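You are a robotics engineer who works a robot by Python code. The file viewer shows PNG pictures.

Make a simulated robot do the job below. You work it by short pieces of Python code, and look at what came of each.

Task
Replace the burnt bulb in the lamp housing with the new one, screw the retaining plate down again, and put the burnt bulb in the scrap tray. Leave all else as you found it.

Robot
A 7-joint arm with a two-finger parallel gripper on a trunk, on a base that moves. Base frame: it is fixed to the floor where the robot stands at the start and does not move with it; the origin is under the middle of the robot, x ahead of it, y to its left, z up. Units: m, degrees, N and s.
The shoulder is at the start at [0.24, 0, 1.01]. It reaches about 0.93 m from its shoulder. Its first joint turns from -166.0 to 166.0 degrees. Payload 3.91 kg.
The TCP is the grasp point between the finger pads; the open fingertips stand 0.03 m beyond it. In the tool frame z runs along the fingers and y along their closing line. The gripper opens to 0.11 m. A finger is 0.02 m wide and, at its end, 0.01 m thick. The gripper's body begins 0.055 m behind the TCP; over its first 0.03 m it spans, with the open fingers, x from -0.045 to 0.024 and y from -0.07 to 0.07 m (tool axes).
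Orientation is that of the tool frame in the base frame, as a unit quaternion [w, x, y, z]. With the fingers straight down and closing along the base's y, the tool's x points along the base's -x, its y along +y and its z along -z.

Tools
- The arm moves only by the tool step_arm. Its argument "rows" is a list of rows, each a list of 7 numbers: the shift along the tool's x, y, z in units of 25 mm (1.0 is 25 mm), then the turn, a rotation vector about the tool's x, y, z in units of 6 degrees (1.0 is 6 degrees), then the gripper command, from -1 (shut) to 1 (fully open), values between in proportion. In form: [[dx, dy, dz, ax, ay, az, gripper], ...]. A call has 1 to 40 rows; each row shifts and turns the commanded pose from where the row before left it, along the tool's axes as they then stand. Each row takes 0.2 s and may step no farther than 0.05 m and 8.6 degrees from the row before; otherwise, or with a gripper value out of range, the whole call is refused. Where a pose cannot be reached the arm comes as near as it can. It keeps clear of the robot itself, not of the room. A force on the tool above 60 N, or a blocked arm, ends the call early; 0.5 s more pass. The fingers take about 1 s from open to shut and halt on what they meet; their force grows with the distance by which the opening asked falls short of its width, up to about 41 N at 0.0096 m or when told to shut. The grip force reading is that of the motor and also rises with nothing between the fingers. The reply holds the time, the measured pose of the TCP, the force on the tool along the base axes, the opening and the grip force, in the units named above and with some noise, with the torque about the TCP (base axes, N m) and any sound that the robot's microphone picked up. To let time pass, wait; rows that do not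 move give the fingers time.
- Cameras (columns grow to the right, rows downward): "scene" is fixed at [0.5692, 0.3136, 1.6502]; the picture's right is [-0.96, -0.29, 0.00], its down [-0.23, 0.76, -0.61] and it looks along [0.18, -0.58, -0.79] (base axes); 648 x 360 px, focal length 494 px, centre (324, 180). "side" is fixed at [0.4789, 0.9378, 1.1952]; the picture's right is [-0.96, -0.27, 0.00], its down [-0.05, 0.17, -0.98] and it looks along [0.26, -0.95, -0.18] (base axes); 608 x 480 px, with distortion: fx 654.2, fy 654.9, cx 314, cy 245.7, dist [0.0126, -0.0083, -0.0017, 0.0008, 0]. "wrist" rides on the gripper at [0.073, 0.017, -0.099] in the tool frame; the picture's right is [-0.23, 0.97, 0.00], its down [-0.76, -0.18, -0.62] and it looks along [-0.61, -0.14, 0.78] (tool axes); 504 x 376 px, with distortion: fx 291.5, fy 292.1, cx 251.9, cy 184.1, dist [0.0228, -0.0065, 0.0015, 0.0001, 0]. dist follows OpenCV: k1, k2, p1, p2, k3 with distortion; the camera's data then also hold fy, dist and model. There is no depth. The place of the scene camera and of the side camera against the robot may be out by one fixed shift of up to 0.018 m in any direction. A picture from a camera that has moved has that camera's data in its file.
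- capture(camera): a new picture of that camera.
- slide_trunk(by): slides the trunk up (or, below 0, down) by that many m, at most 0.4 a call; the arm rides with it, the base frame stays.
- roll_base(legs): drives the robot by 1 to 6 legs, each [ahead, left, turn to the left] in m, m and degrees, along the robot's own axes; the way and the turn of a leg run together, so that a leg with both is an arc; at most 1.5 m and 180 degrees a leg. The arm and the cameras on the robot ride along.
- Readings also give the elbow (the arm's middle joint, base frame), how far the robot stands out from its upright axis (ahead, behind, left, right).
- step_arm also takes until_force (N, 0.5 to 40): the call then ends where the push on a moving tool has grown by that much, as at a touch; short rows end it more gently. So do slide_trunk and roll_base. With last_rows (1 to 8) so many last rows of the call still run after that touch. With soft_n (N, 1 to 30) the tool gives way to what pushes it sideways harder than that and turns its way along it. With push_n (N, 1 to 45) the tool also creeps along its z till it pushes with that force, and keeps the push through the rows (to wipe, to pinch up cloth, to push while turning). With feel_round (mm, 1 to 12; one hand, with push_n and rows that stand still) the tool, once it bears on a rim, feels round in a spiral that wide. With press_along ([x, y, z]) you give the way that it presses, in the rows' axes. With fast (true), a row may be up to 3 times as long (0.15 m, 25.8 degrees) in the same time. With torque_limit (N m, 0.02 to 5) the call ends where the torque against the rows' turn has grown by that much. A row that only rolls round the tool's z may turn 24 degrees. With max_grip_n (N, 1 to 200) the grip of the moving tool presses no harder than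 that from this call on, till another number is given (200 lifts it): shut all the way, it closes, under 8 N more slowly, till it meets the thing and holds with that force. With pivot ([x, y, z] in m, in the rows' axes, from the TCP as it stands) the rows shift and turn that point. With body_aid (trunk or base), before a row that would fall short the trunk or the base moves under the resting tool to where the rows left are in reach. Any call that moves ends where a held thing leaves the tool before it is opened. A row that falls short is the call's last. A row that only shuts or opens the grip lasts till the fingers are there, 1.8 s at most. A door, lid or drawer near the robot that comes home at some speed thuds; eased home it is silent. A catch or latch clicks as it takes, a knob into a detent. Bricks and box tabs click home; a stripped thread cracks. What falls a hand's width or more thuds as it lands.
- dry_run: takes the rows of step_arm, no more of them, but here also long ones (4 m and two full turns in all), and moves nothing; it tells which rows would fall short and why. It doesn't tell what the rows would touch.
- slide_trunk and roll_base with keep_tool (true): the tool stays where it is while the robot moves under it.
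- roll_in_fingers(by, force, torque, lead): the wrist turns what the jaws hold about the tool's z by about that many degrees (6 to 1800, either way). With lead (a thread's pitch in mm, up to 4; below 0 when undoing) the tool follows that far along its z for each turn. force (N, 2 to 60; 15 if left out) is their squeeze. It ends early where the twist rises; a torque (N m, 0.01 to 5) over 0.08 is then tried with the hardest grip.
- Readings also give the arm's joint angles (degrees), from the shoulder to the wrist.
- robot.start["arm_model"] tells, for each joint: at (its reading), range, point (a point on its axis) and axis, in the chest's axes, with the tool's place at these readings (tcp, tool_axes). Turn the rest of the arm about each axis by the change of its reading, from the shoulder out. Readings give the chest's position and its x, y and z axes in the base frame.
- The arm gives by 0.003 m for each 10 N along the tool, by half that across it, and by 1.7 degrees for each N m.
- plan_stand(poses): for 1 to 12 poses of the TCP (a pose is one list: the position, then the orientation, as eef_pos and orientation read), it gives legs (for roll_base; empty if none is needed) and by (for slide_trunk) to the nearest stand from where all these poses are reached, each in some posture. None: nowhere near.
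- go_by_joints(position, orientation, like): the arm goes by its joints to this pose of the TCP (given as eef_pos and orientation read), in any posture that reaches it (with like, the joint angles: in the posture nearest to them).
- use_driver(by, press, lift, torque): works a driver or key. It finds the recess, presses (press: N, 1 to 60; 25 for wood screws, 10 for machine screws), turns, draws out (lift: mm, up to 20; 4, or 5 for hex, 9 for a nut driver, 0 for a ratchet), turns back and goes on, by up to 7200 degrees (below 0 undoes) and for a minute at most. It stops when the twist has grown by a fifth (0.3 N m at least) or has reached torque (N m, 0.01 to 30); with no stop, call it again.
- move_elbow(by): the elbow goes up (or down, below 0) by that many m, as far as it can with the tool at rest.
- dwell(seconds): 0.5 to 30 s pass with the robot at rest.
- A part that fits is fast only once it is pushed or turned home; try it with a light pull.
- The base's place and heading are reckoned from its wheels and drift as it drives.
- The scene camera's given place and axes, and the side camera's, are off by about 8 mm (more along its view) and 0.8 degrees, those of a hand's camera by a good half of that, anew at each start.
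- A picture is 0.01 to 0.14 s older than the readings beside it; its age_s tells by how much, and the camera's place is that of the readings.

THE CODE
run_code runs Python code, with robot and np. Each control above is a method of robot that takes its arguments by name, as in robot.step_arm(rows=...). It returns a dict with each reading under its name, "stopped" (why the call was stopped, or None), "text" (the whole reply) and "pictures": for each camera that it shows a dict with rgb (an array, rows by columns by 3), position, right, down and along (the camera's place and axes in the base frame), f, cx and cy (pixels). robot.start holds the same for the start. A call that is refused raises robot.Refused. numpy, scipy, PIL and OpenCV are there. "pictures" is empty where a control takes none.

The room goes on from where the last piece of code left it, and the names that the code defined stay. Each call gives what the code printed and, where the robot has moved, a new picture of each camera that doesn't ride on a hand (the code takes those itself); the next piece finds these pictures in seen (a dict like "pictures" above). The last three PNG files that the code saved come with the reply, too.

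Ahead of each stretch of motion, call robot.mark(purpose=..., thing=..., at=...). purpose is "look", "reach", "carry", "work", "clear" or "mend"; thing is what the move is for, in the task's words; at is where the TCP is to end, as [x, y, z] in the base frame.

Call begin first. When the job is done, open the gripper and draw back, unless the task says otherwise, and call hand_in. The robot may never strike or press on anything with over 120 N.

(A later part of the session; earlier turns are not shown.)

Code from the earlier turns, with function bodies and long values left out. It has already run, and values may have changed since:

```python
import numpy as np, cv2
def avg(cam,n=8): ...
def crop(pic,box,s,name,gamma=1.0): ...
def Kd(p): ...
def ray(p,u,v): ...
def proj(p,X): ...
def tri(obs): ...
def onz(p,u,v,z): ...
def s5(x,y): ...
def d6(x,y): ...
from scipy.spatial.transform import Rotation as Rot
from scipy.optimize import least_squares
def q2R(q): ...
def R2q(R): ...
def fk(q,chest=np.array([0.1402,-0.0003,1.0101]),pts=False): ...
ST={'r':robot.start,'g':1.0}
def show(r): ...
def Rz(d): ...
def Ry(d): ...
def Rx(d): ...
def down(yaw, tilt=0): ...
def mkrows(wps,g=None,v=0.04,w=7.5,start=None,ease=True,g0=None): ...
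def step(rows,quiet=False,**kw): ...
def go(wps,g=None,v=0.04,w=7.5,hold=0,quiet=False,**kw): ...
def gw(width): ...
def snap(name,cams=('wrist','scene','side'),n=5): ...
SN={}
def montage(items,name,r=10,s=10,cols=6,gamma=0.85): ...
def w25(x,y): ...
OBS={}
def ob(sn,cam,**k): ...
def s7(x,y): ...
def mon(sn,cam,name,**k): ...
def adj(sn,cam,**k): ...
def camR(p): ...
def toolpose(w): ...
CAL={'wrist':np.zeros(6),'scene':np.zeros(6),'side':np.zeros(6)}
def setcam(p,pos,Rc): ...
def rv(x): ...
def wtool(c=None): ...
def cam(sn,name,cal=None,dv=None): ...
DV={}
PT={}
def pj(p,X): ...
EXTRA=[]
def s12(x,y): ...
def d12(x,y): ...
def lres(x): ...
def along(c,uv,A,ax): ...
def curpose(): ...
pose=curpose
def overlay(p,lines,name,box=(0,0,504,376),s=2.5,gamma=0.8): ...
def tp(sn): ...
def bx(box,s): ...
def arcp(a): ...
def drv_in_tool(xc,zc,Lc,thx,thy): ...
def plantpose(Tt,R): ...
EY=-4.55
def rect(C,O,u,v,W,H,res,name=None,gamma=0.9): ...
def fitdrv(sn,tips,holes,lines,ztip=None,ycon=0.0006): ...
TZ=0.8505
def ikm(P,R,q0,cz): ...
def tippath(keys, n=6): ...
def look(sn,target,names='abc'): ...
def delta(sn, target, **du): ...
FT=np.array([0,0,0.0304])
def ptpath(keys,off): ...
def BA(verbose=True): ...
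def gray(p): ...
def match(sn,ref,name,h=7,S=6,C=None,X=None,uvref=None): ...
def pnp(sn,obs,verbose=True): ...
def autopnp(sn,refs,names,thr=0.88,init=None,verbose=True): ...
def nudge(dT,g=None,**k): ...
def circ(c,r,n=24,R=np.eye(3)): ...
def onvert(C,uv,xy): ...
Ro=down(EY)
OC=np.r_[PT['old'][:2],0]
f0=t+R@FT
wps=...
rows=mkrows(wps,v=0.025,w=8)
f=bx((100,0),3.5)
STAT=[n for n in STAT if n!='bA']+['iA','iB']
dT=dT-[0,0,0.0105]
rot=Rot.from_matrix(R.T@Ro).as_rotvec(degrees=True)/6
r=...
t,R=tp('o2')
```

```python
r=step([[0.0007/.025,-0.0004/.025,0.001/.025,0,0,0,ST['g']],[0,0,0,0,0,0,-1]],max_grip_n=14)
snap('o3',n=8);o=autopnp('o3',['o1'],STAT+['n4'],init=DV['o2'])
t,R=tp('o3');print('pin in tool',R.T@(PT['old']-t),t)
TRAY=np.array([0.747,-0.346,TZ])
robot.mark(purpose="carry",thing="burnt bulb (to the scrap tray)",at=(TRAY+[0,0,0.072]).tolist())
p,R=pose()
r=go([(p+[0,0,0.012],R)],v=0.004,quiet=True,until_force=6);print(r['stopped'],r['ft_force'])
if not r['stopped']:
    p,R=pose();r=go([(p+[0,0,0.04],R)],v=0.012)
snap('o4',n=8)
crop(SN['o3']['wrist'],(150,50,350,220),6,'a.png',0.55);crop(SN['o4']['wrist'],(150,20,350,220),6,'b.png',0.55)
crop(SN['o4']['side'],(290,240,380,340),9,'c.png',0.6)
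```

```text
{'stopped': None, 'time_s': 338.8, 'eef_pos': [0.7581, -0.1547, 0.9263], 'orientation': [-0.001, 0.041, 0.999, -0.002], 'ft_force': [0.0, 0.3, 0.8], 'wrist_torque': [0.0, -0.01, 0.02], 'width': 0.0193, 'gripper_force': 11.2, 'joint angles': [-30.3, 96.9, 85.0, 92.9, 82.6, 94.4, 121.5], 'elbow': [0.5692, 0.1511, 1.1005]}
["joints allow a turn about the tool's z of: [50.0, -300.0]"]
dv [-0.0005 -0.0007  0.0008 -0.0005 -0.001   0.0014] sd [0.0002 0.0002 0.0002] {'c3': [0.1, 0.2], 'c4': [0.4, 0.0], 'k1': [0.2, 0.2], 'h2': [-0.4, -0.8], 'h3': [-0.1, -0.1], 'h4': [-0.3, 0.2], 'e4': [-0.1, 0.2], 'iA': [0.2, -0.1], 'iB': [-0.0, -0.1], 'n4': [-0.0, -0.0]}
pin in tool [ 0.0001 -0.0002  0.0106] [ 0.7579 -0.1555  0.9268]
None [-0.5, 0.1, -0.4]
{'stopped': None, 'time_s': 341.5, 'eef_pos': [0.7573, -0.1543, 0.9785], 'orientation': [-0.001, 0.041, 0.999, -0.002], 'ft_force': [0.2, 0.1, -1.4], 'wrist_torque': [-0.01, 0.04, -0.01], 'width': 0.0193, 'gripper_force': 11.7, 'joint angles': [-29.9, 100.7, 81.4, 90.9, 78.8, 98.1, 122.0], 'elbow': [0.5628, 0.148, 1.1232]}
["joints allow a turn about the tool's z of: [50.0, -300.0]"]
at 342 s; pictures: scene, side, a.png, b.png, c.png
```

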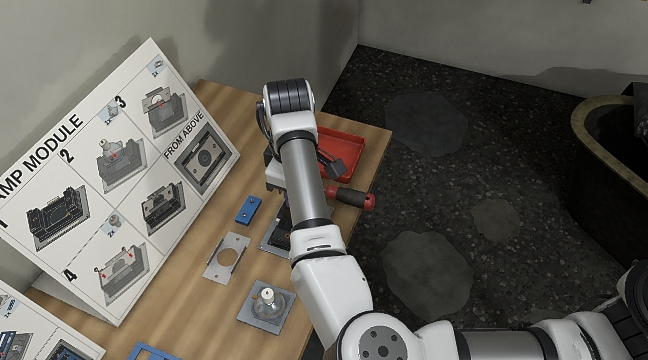

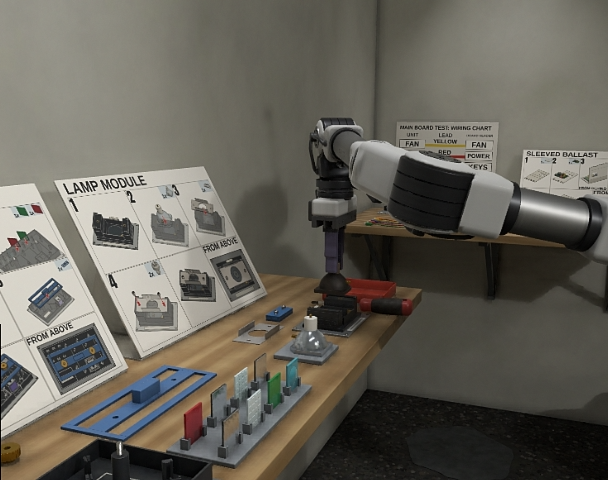

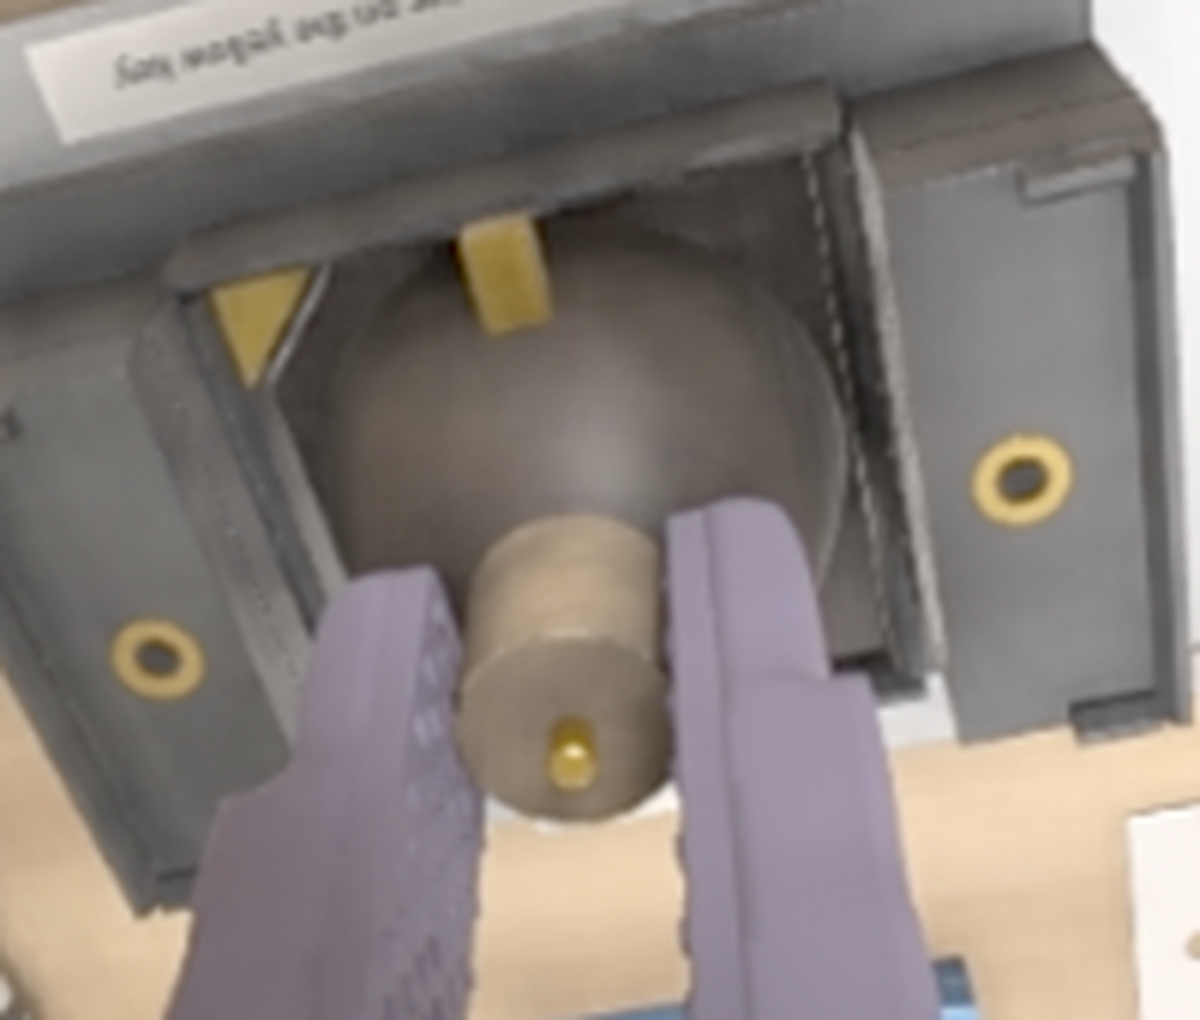

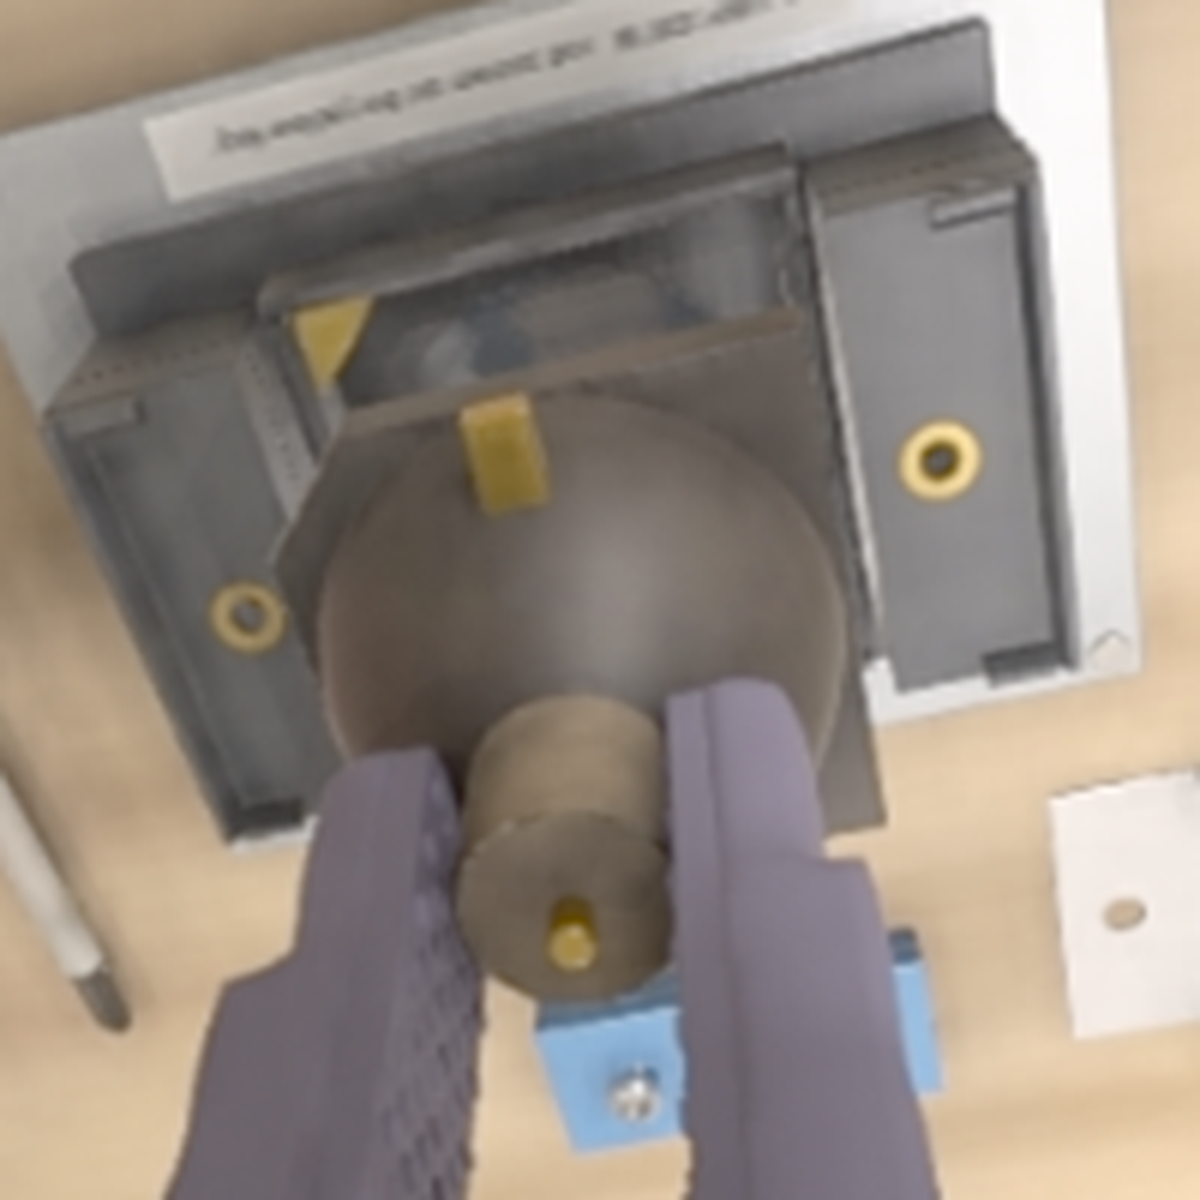

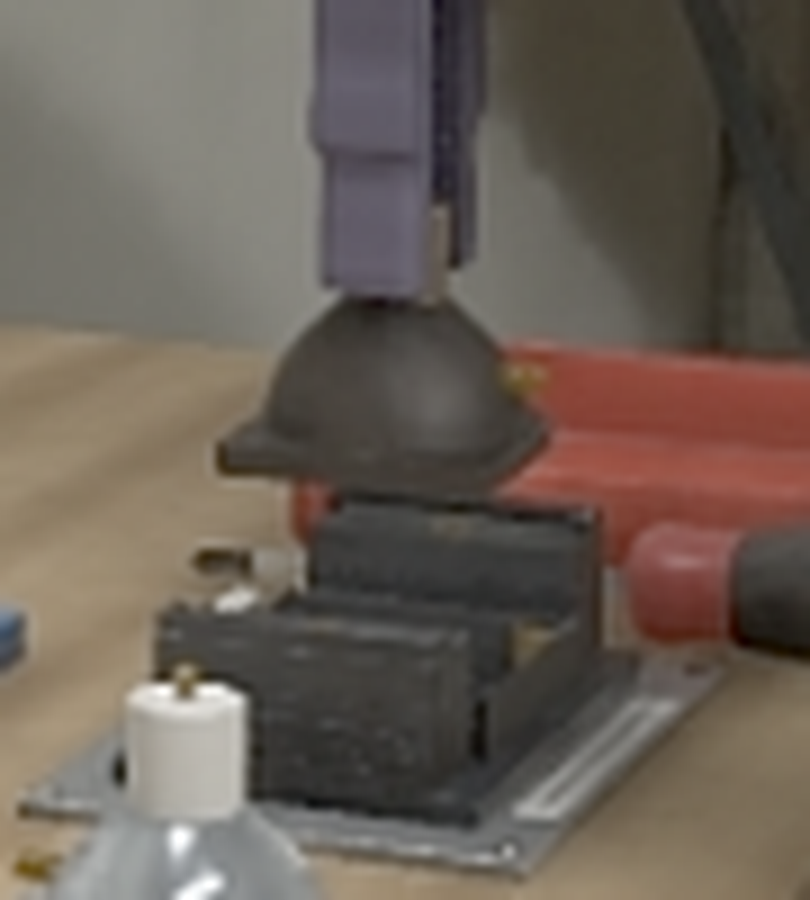

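```python
wps=[(np.array([0.752,-0.25,0.982]),down(25)),(TRAY+[0,0.012,0.115],down(52)),(TRAY+[0,0,0.079],down(62))]
r=go(wps,v=0.03,quiet=True)
p,R=pose();print(p)
r=go([(p+[0,0,-0.016],R)],v=0.004,until_force=2.5);print(pose()[0])
snap('t1')
crop(SN['t1']['wrist'],(0,0,504,376),2,'a.png',0.8)
crop(SN['t1']['side'],(310,230,420,330),8,'b.png',0.7)
```

```text
[ 0.7476 -0.3472  0.9316]
{'stopped': "stopped in row 5: the force on the tool changed by as much as was asked; the commanded pose now lies on the row's line, as far along as the tool got", 'time_s': 345.5, 'eef_pos': [0.7477, -0.3467, 0.9204], 'orientation': [0.0, -0.515, 0.857, 0.001], 'ft_force': [0.5, 0.3, 0.5], 'wrist_torque': [-0.03, 0.01, 0.01], 'width': 0.0193, 'gripper_force': 12.2, 'joint angles': [-2.6, 100.3, 92.3, 73.4, 79.4, 90.6, 47.4], 'elbow': [0.5961, -0.0153, 1.1206]}
["joints allow a turn about the tool's z of: [120.0, -230.0]", "stopped in row 5: the force on the tool changed by as much as was asked; the commanded pose now lies on the row's line, as far along as the tool got"]
[ 0.7473 -0.3473  0.9201]
at 346 s; pictures: scene, side, a.png, b.png
```

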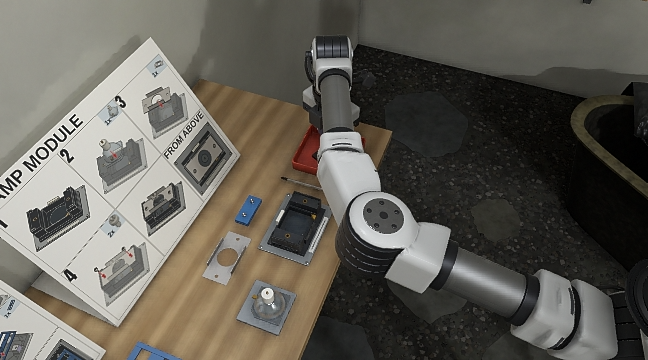

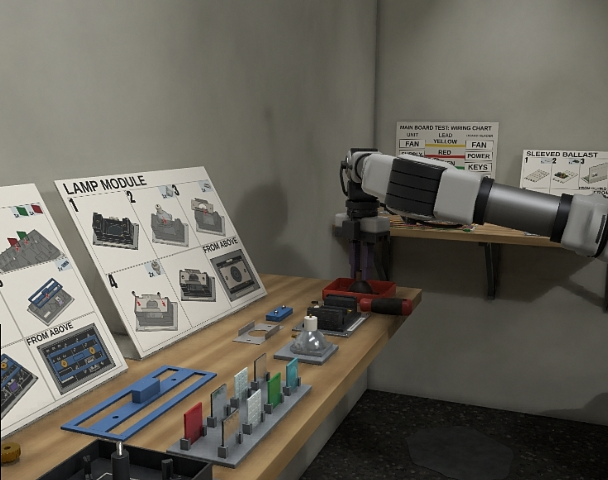

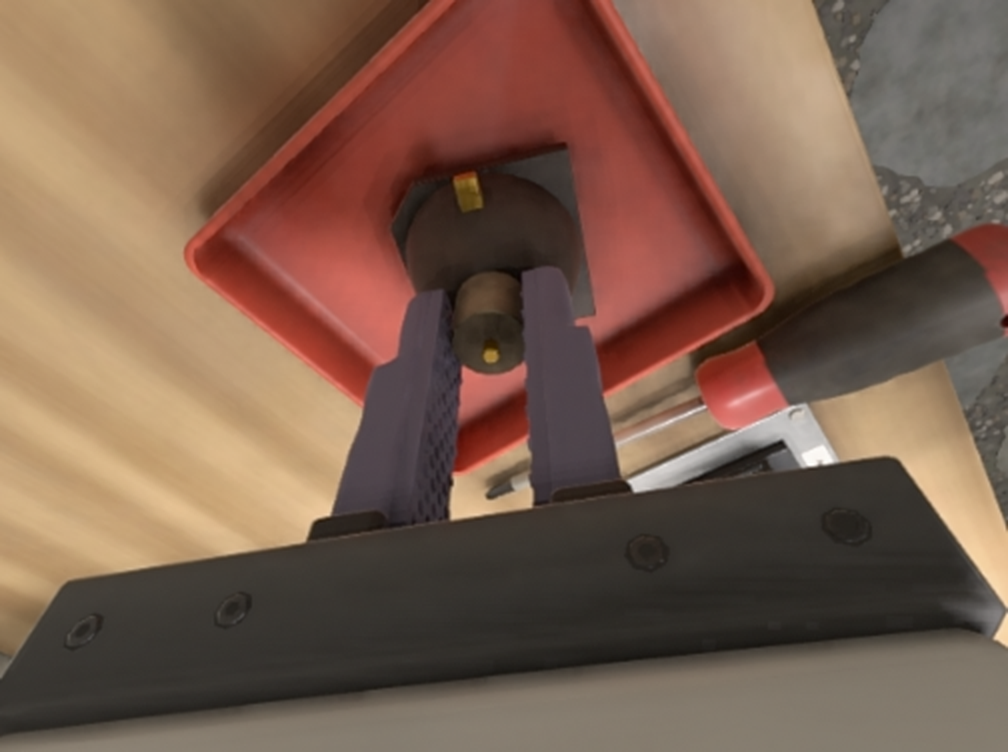

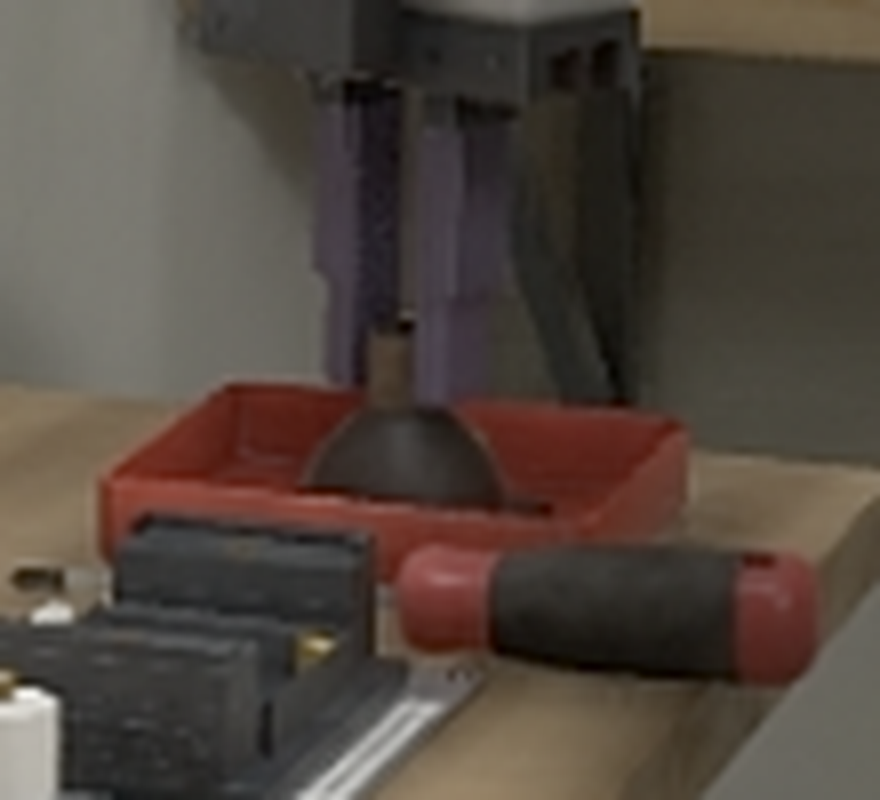

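```python
CS=cam('S0','scene');C=cam('s1','wrist')
a,b=onz(CS,*s7(457,805),0.8615),onz(CS,*s7(377,1015),0.8615);print(a,b,np.degrees(np.arctan2(*(b-a)[1::-1])))
a,b=onz(C,*w25(247,308),0.8615),onz(C,*w25(327,400),0.8615);print(a,b,np.degrees(np.arctan2(*(a-b)[1::-1])))
robot.mark(purpose="clear",thing="burnt bulb",at=(TRAY+[0,0.01,0.11]).tolist())
r=step([[0,0,0,0,0,0,gw(0.036)]],quiet=True)
NC=np.r_[PT['new'][:2],0];Rn=down(180+EY)
t,R=pose()
wps=[(t+[0,0,0.032],R),(np.array([0.748,-0.28,0.975]),down(80)),(NC+[0,-0.04,0.975],down(160)),(NC+[0,0,0.958],down(172)),(NC+[0,0,0.936],Rn)]
robot.mark(purpose="reach",thing="new bulb",at=(NC+[0,0,0.9245]).tolist())
r=go(wps,v=0.035,w=8,hold=2)
snap('n1',n=8)
overlay(cam('n1','wrist'),[PT[n] for n in STAT+['new']],'a.png',(100,0,504,300),3.2,0.9)
crop(SN['n1']['side'],(260,280,360,380),9,'b.png',0.7)
```

```text
[ 0.7232 -0.0159  0.8615] [0.7239 0.0407 0.8615] 89.31677958577707
[ 0.7761 -0.0143  0.8615] [ 0.7205 -0.0114  0.8615] -3.0456783977384636
{'stopped': None, 'time_s': 350.2, 'eef_pos': [0.7502, 0.0118, 0.9365], 'orientation': [-0.001, 0.999, -0.039, 0.0], 'ft_force': [1.0, 0.2, -0.1], 'wrist_torque': [0.02, -0.02, -0.05], 'width': 0.0363, 'gripper_force': 0.0, 'joint angles': [-52.3, 106.7, 91.1, 99.9, 73.7, 86.2, -42.4], 'elbow': [0.4759, 0.2524, 1.1552]}
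['mean force: [0.31, -0.06, -0.69]', "joints allow a turn about the tool's z of: [210.0, -130.0]"]
at 350 s; pictures: scene, side, a.png, b.png
```

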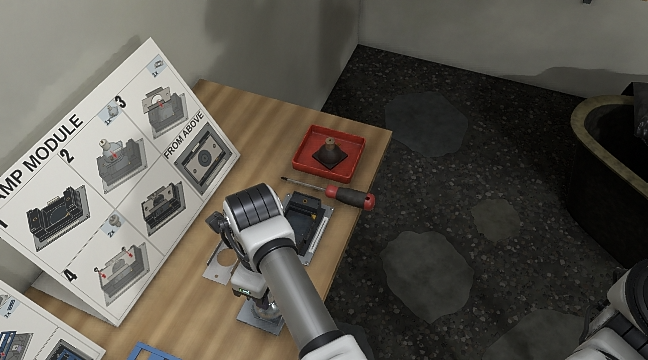

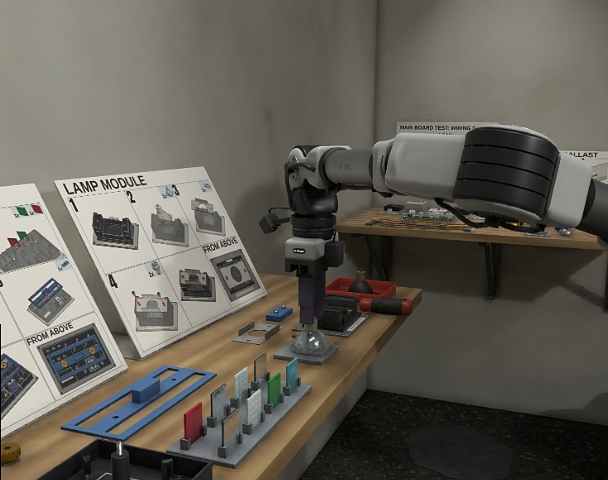

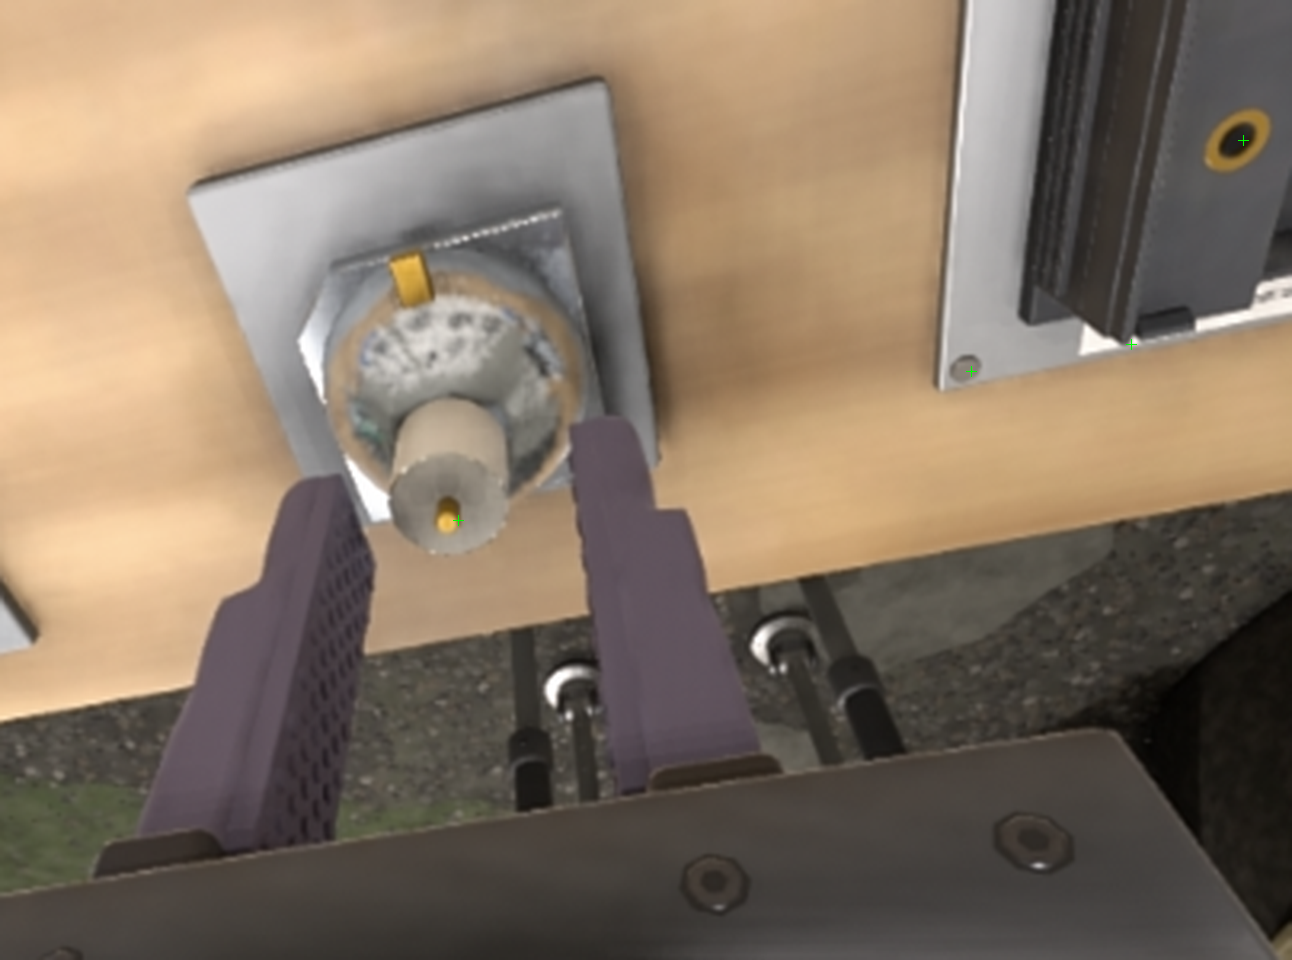

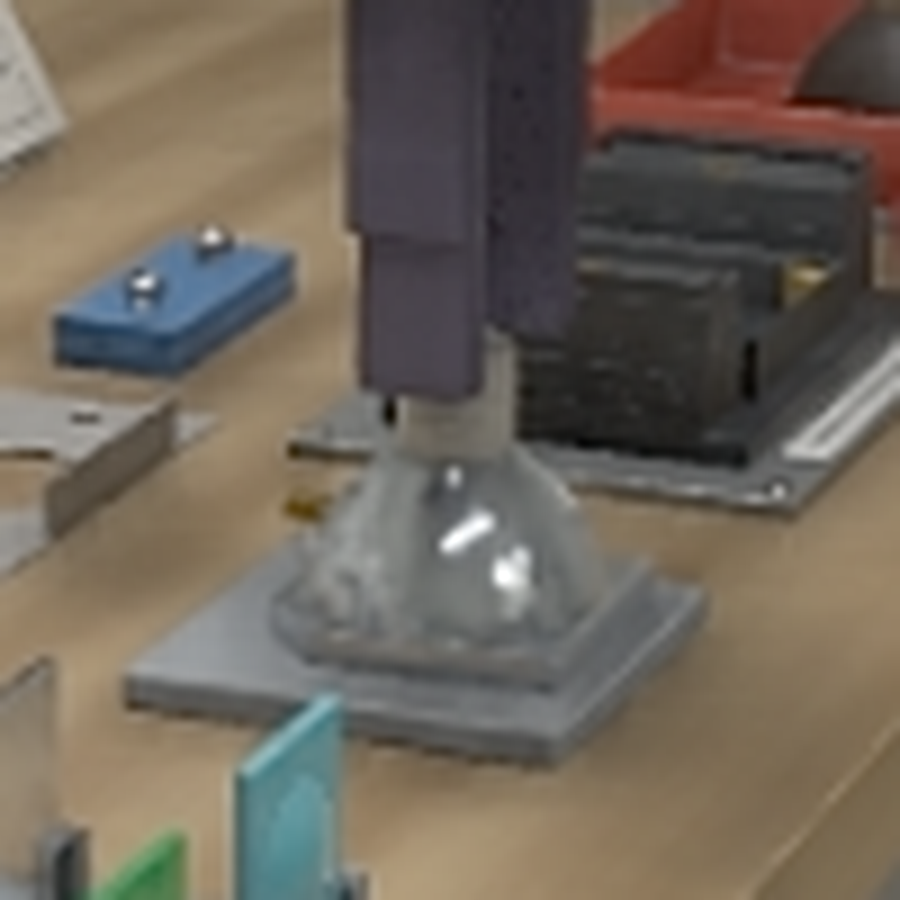

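```python
f=bx((100,0),3.2)
ob('n1','wrist',iA=f(1238,140),c4=f(966,369),h3=f(1126,345),new=f(447,522),n3=f(1030,324))
crop(SN['n1']['wrist'],(180,50,300,180),9,'a.png',0.9)
crop(SN['t1']['wrist'],(180,60,310,190),9,'b.png',0.5)
crop(SN['o4']['wrist'],(180,60,310,190),9,'c.png',0.5)
```

```text
at 350 s; pictures: a.png, b.png, c.png
```

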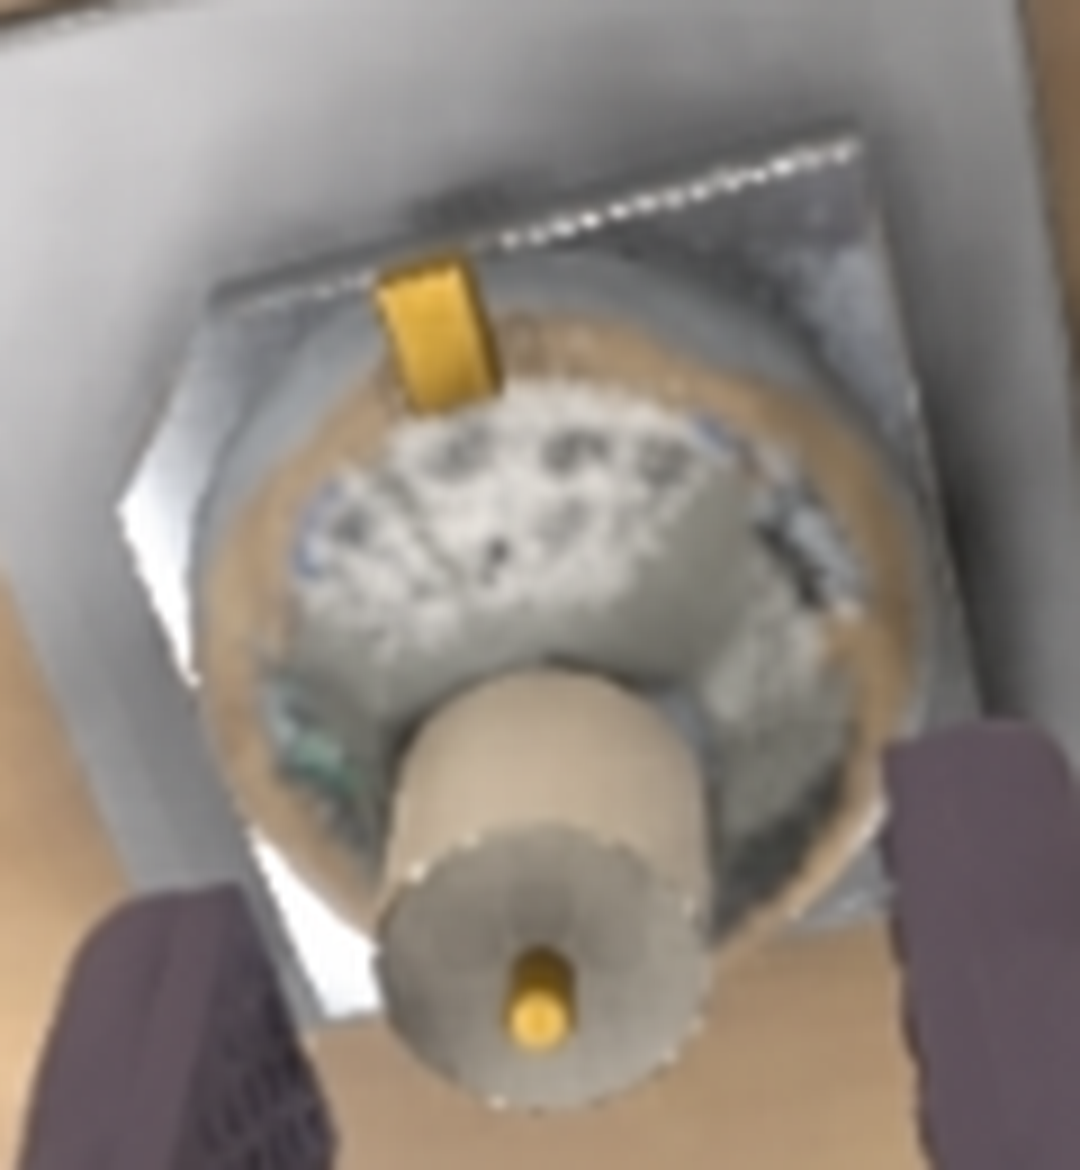

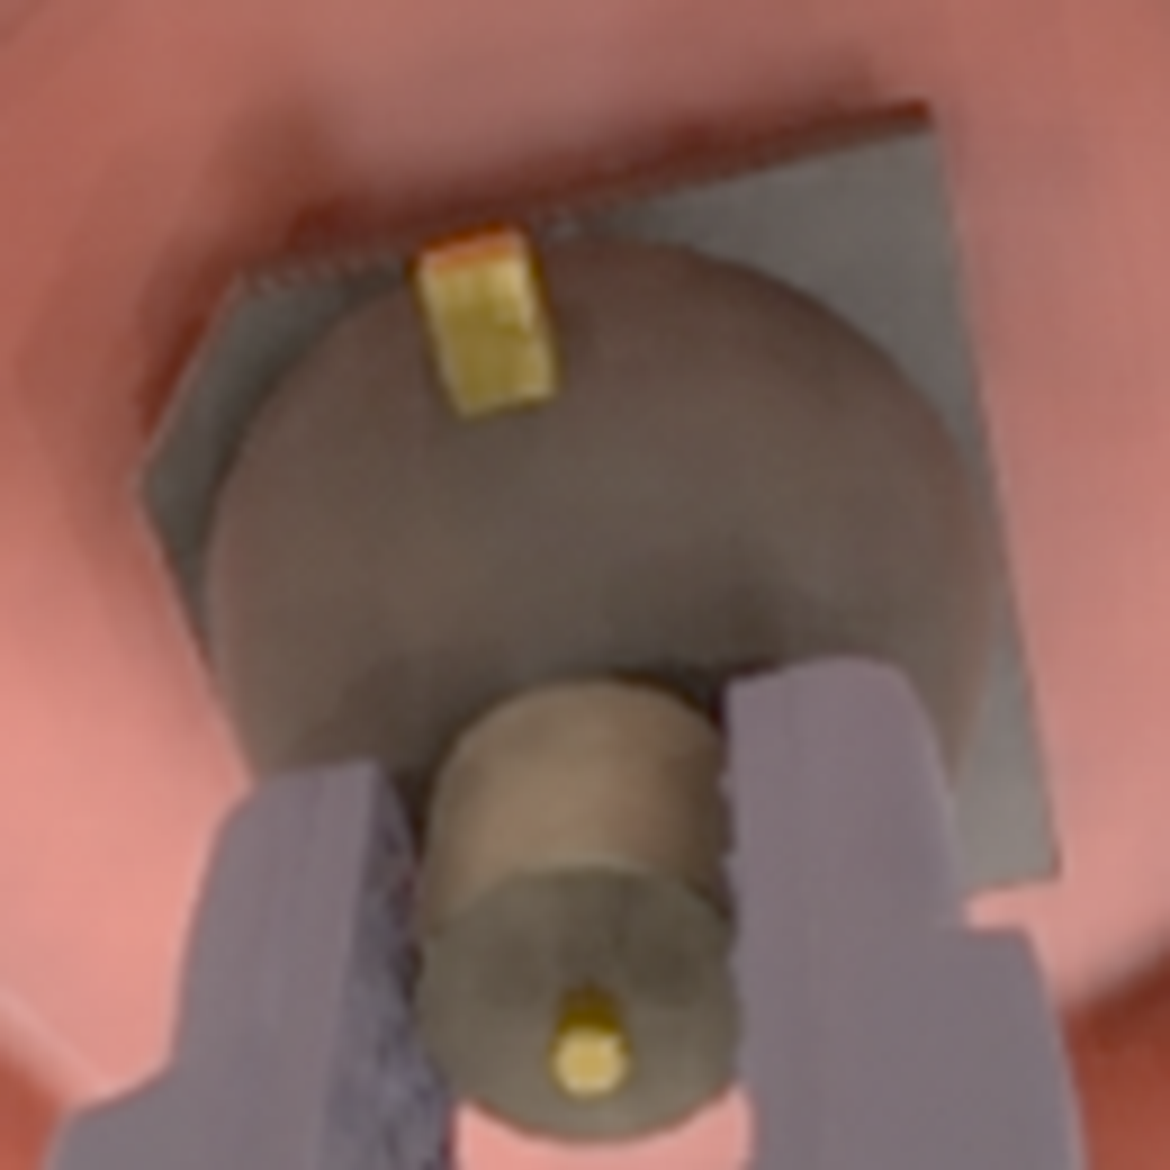

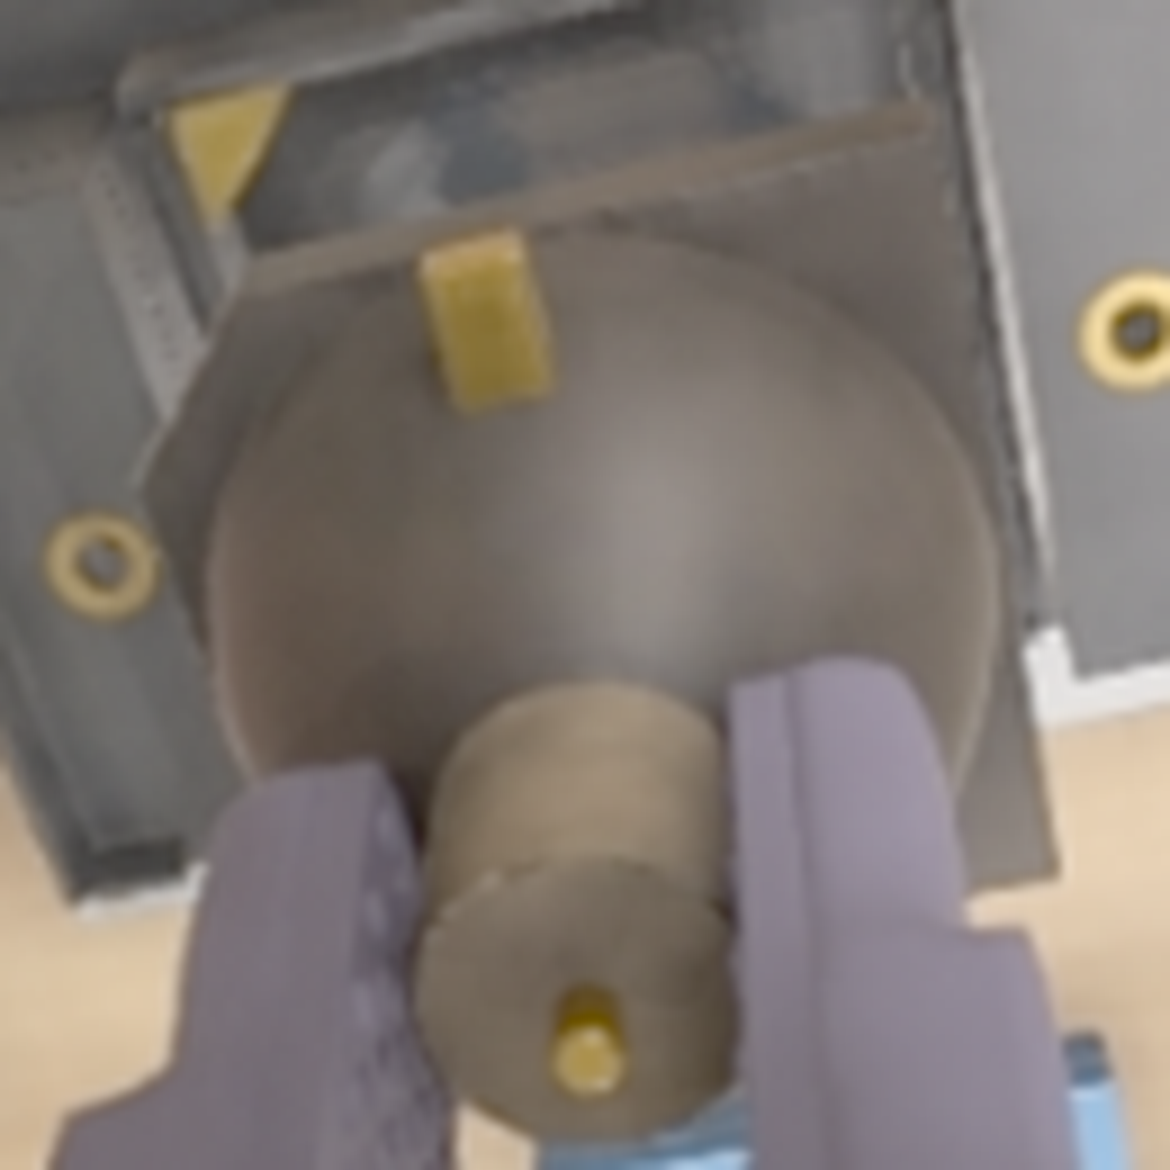

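```python
BA(False)
f=bx((180,60),9);oldb={'R1':f(937,128),'R2':f(1059,878),'C1':f(240,290),'C2':f(137,487),'P':f(589,1060)}
f=bx((180,50),9);newb={'R1':f(866,150),'R3':f(322,1020),'C1':f(210,318),'C2':f(117,512),'P':f(538,1021)}
def bmodel(a,c,h): return {'R1':[a,a,h],'R2':[-a,a,h],'R3':[-a,-a,h],'C1':[a,-a+c,h],'C2':[a-c,-a,h],'P':[0,0,0]}
WT=wtool()
t,R=tp('n1');print('pin by model',R.T@(PT['new']-t),PT['new'],DV['n1'])
def bres(x):
    M=bmodel(*x[:3]);r=[]
    for obs,y in [(oldb,x[3:9]),(newb,x[9:15])]:
        for n,uv in obs.items(): r+=list((pj(WT,y[:3]+rv(y[3:])@M[n])-uv)/0.4)
        r+=list(y[3:5]/0.004)
    r+=[(x[5]-0.0106)/0.0004,(x[11]-(R.T@(PT['new']-t))[2])/0.001]
    return r
s=least_squares(bres,[.025,.01,.053,0,0,.0106,0,0,0,0,0,.022,0,0,0],x_scale=.001);x=s.x
print('a,c,h',x[:3],'\nold',x[3:6],np.degrees(x[6:9]),'\nnew',x[9:12],np.degrees(x[12:15]),'\n',np.round(s.fun,1))
BM=bmodel(*x[:3]);OLDP=x[3:9].copy();NEWP=x[9:15].copy()
```

```text
pin by model [ 0.0023 -0.0025  0.0207] [0.7506 0.0135 0.9139] [-0.0005 -0.0009 -0.0004  0.0003  0.0012 -0.0005]
a,c,h [0.0277 0.011  0.0498] 
old [0.0001 0.0001 0.0104] [-0.0092  0.0714  0.153 ] 
new [ 0.0012 -0.0028  0.0218] [-0.0458 -0.0114 -0.914 ] 
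 [-0.1 -0.  -0.3 -0.   0.4  0.3  0.   0.  -0.1 -0.4 -0.   0.3 -0.2 -0.4
 -0.2  0.8  0.3  0.1 -0.  -0.7  0.2  0.4 -0.2 -0.  -0.5  1.1]
at 350 s; pictures: none, as the robot has not moved
```

```python
r=step([[0.0011/.025,-0.0028/.025,0.006/.025,0,0,-1.0/6,gw(0.03)],[0,0,0.0054/.025,0,0,0,gw(0.03)],[0,0,0,0,0,0,gw(0.03)]],quiet=True)
snap('n2',('wrist',),n=8)
def bulbov(sn,y,name):
    C=dict(WT);C['rgb']=SN[sn]['wrist']['rgb'];P=lambda n:y[:3]+rv(y[3:])@BM[n]
    overlay(C,[P(n) for n in BM],name,(180,60,310,190),9,0.9)
bulbov('n2',OLDP,'a.png')
```

```text
at 351 s; pictures: scene, side, a.png
```

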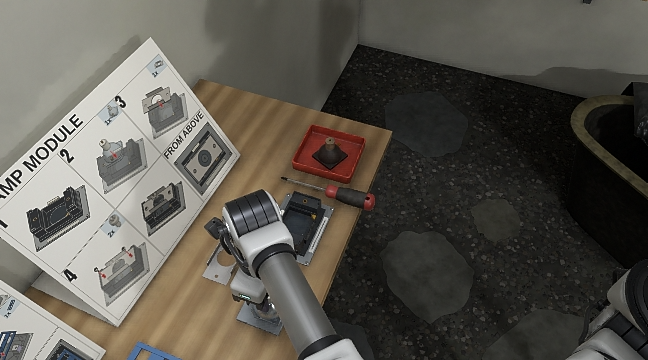

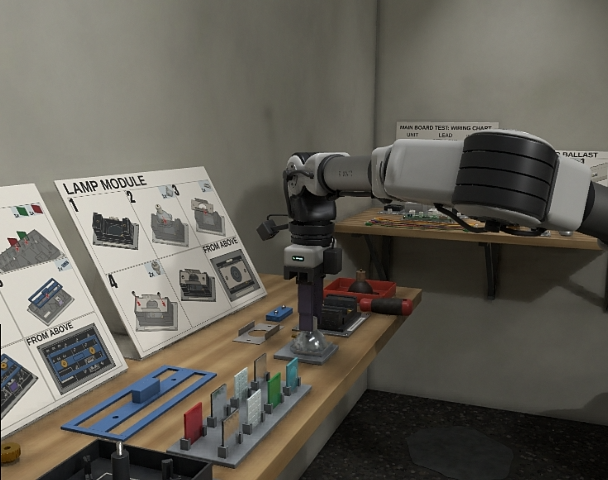

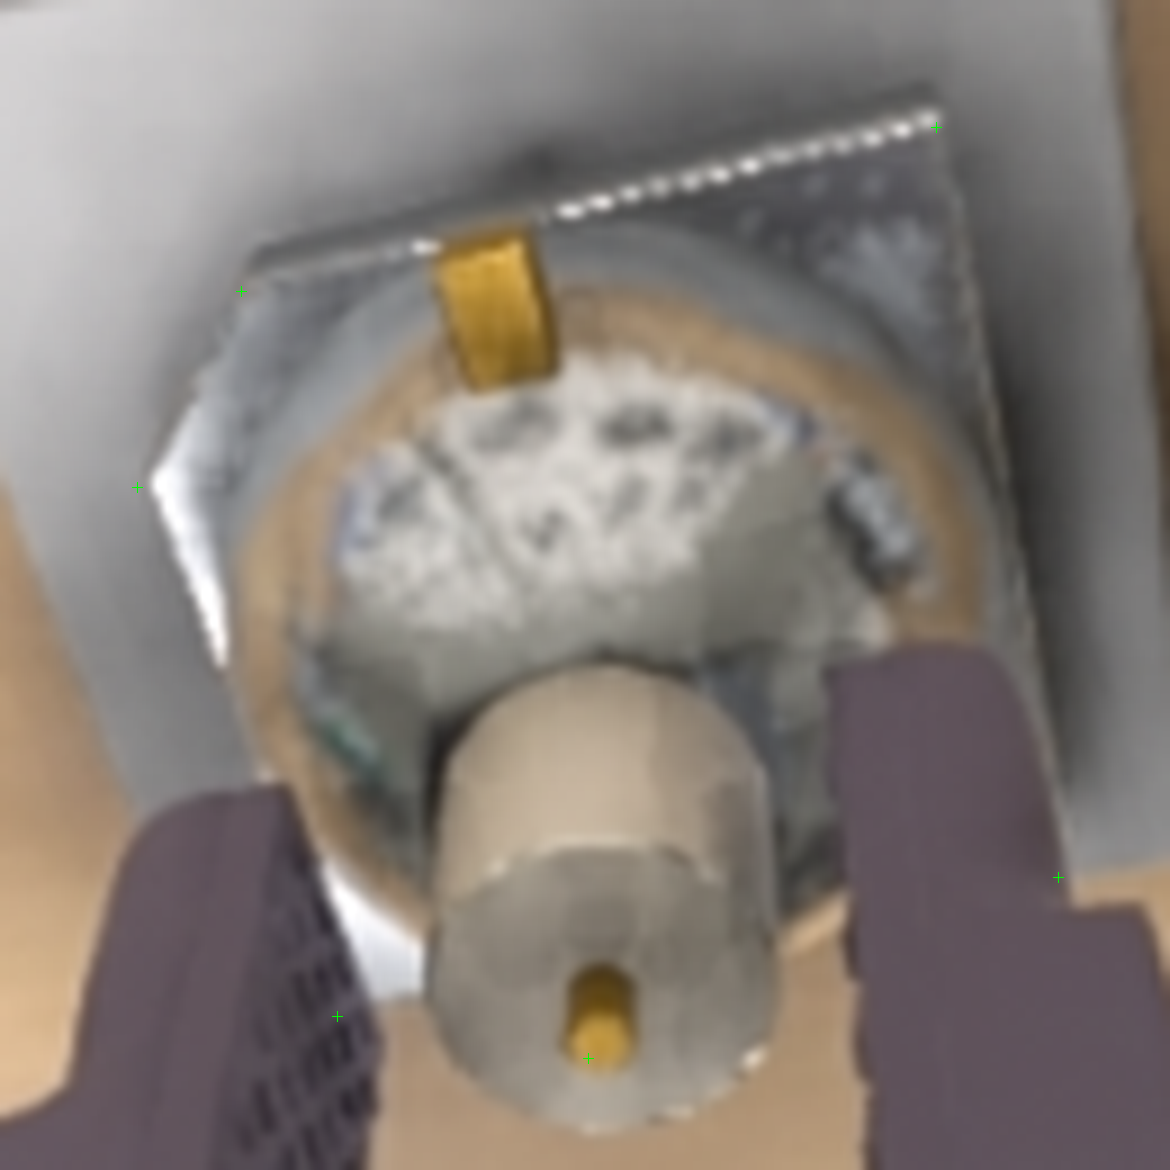

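```python
r=step([[0.0004/.025,0.0005/.025,0.0003/.025,0,0,0,ST['g']],[0,0,0,0,0,0,-1]],max_grip_n=14,quiet=True);print(r['width'],r['gripper_force'])
SEAT=tp('o3')
t,R=pose()
wps=[(t+[0,0,0.02],R),(t+[0.001,-0.012,0.048],down(150)),(np.array([0.755,-0.075,0.98]),down(85)),(np.array([0.7575,-0.145,0.975]),down(20)),(SEAT[0]+[0,0,0.036],SEAT[1])]
rows=mkrows(wps,v=0.02,w=8);print(len(rows),robot.dry_run(rows=rows)['text'])
robot.mark(purpose="carry",thing="new bulb (into the lamp housing)",at=SEAT[0].tolist())
r=step(rows+[[0,0,0,0,0,0,-1]]*2)
snap('n3',n=8);o=autopnp('n3',['o1'],STAT+['n4','n3'],init=DV['o3'])
bulbov('n3',OLDP,'a.png')
overlay(cam('n3','wrist'),[PT[n] for n in STAT],'b.png',(80,0,420,250),3.5,0.7)
```

```text
0.019 12.3
25 every row is in reach
{'stopped': None, 'time_s': 358.4, 'eef_pos': [0.7603, -0.155, 0.9655], 'orientation': [-0.001, 0.04, 0.999, -0.001], 'ft_force': [0.8, 0.1, -0.6], 'wrist_torque': [0.0, 0.05, 0.01], 'width': 0.019, 'gripper_force': 12.2, 'joint angles': [-29.6, 98.5, 81.1, 90.9, 81.1, 98.5, 121.7], 'elbow': [0.5658, 0.1453, 1.1113]}
['mean force: [-0.15, -0.13, -0.9]', "joints allow a turn about the tool's z of: [50.0, -300.0]"]
dv [-0.0002 -0.0009  0.001   0.0014 -0.0022 -0.0003] sd [0.0003 0.0003 0.0004] {'c1': [0.3, 0.3], 'c3': [2.0, 3.1], 'k1': [0.0, 0.3], 'h2': [-0.0, -0.5], 'h3': [-0.0, 0.3], 'h4': [-0.5, -0.5], 'e4': [-0.3, -0.2], 'iA': [0.2, 0.0], 'n4': [0.0, -0.2], 'n3': [-0.5, -0.2]}
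at 358 s; pictures: scene, side, a.png, b.png
```

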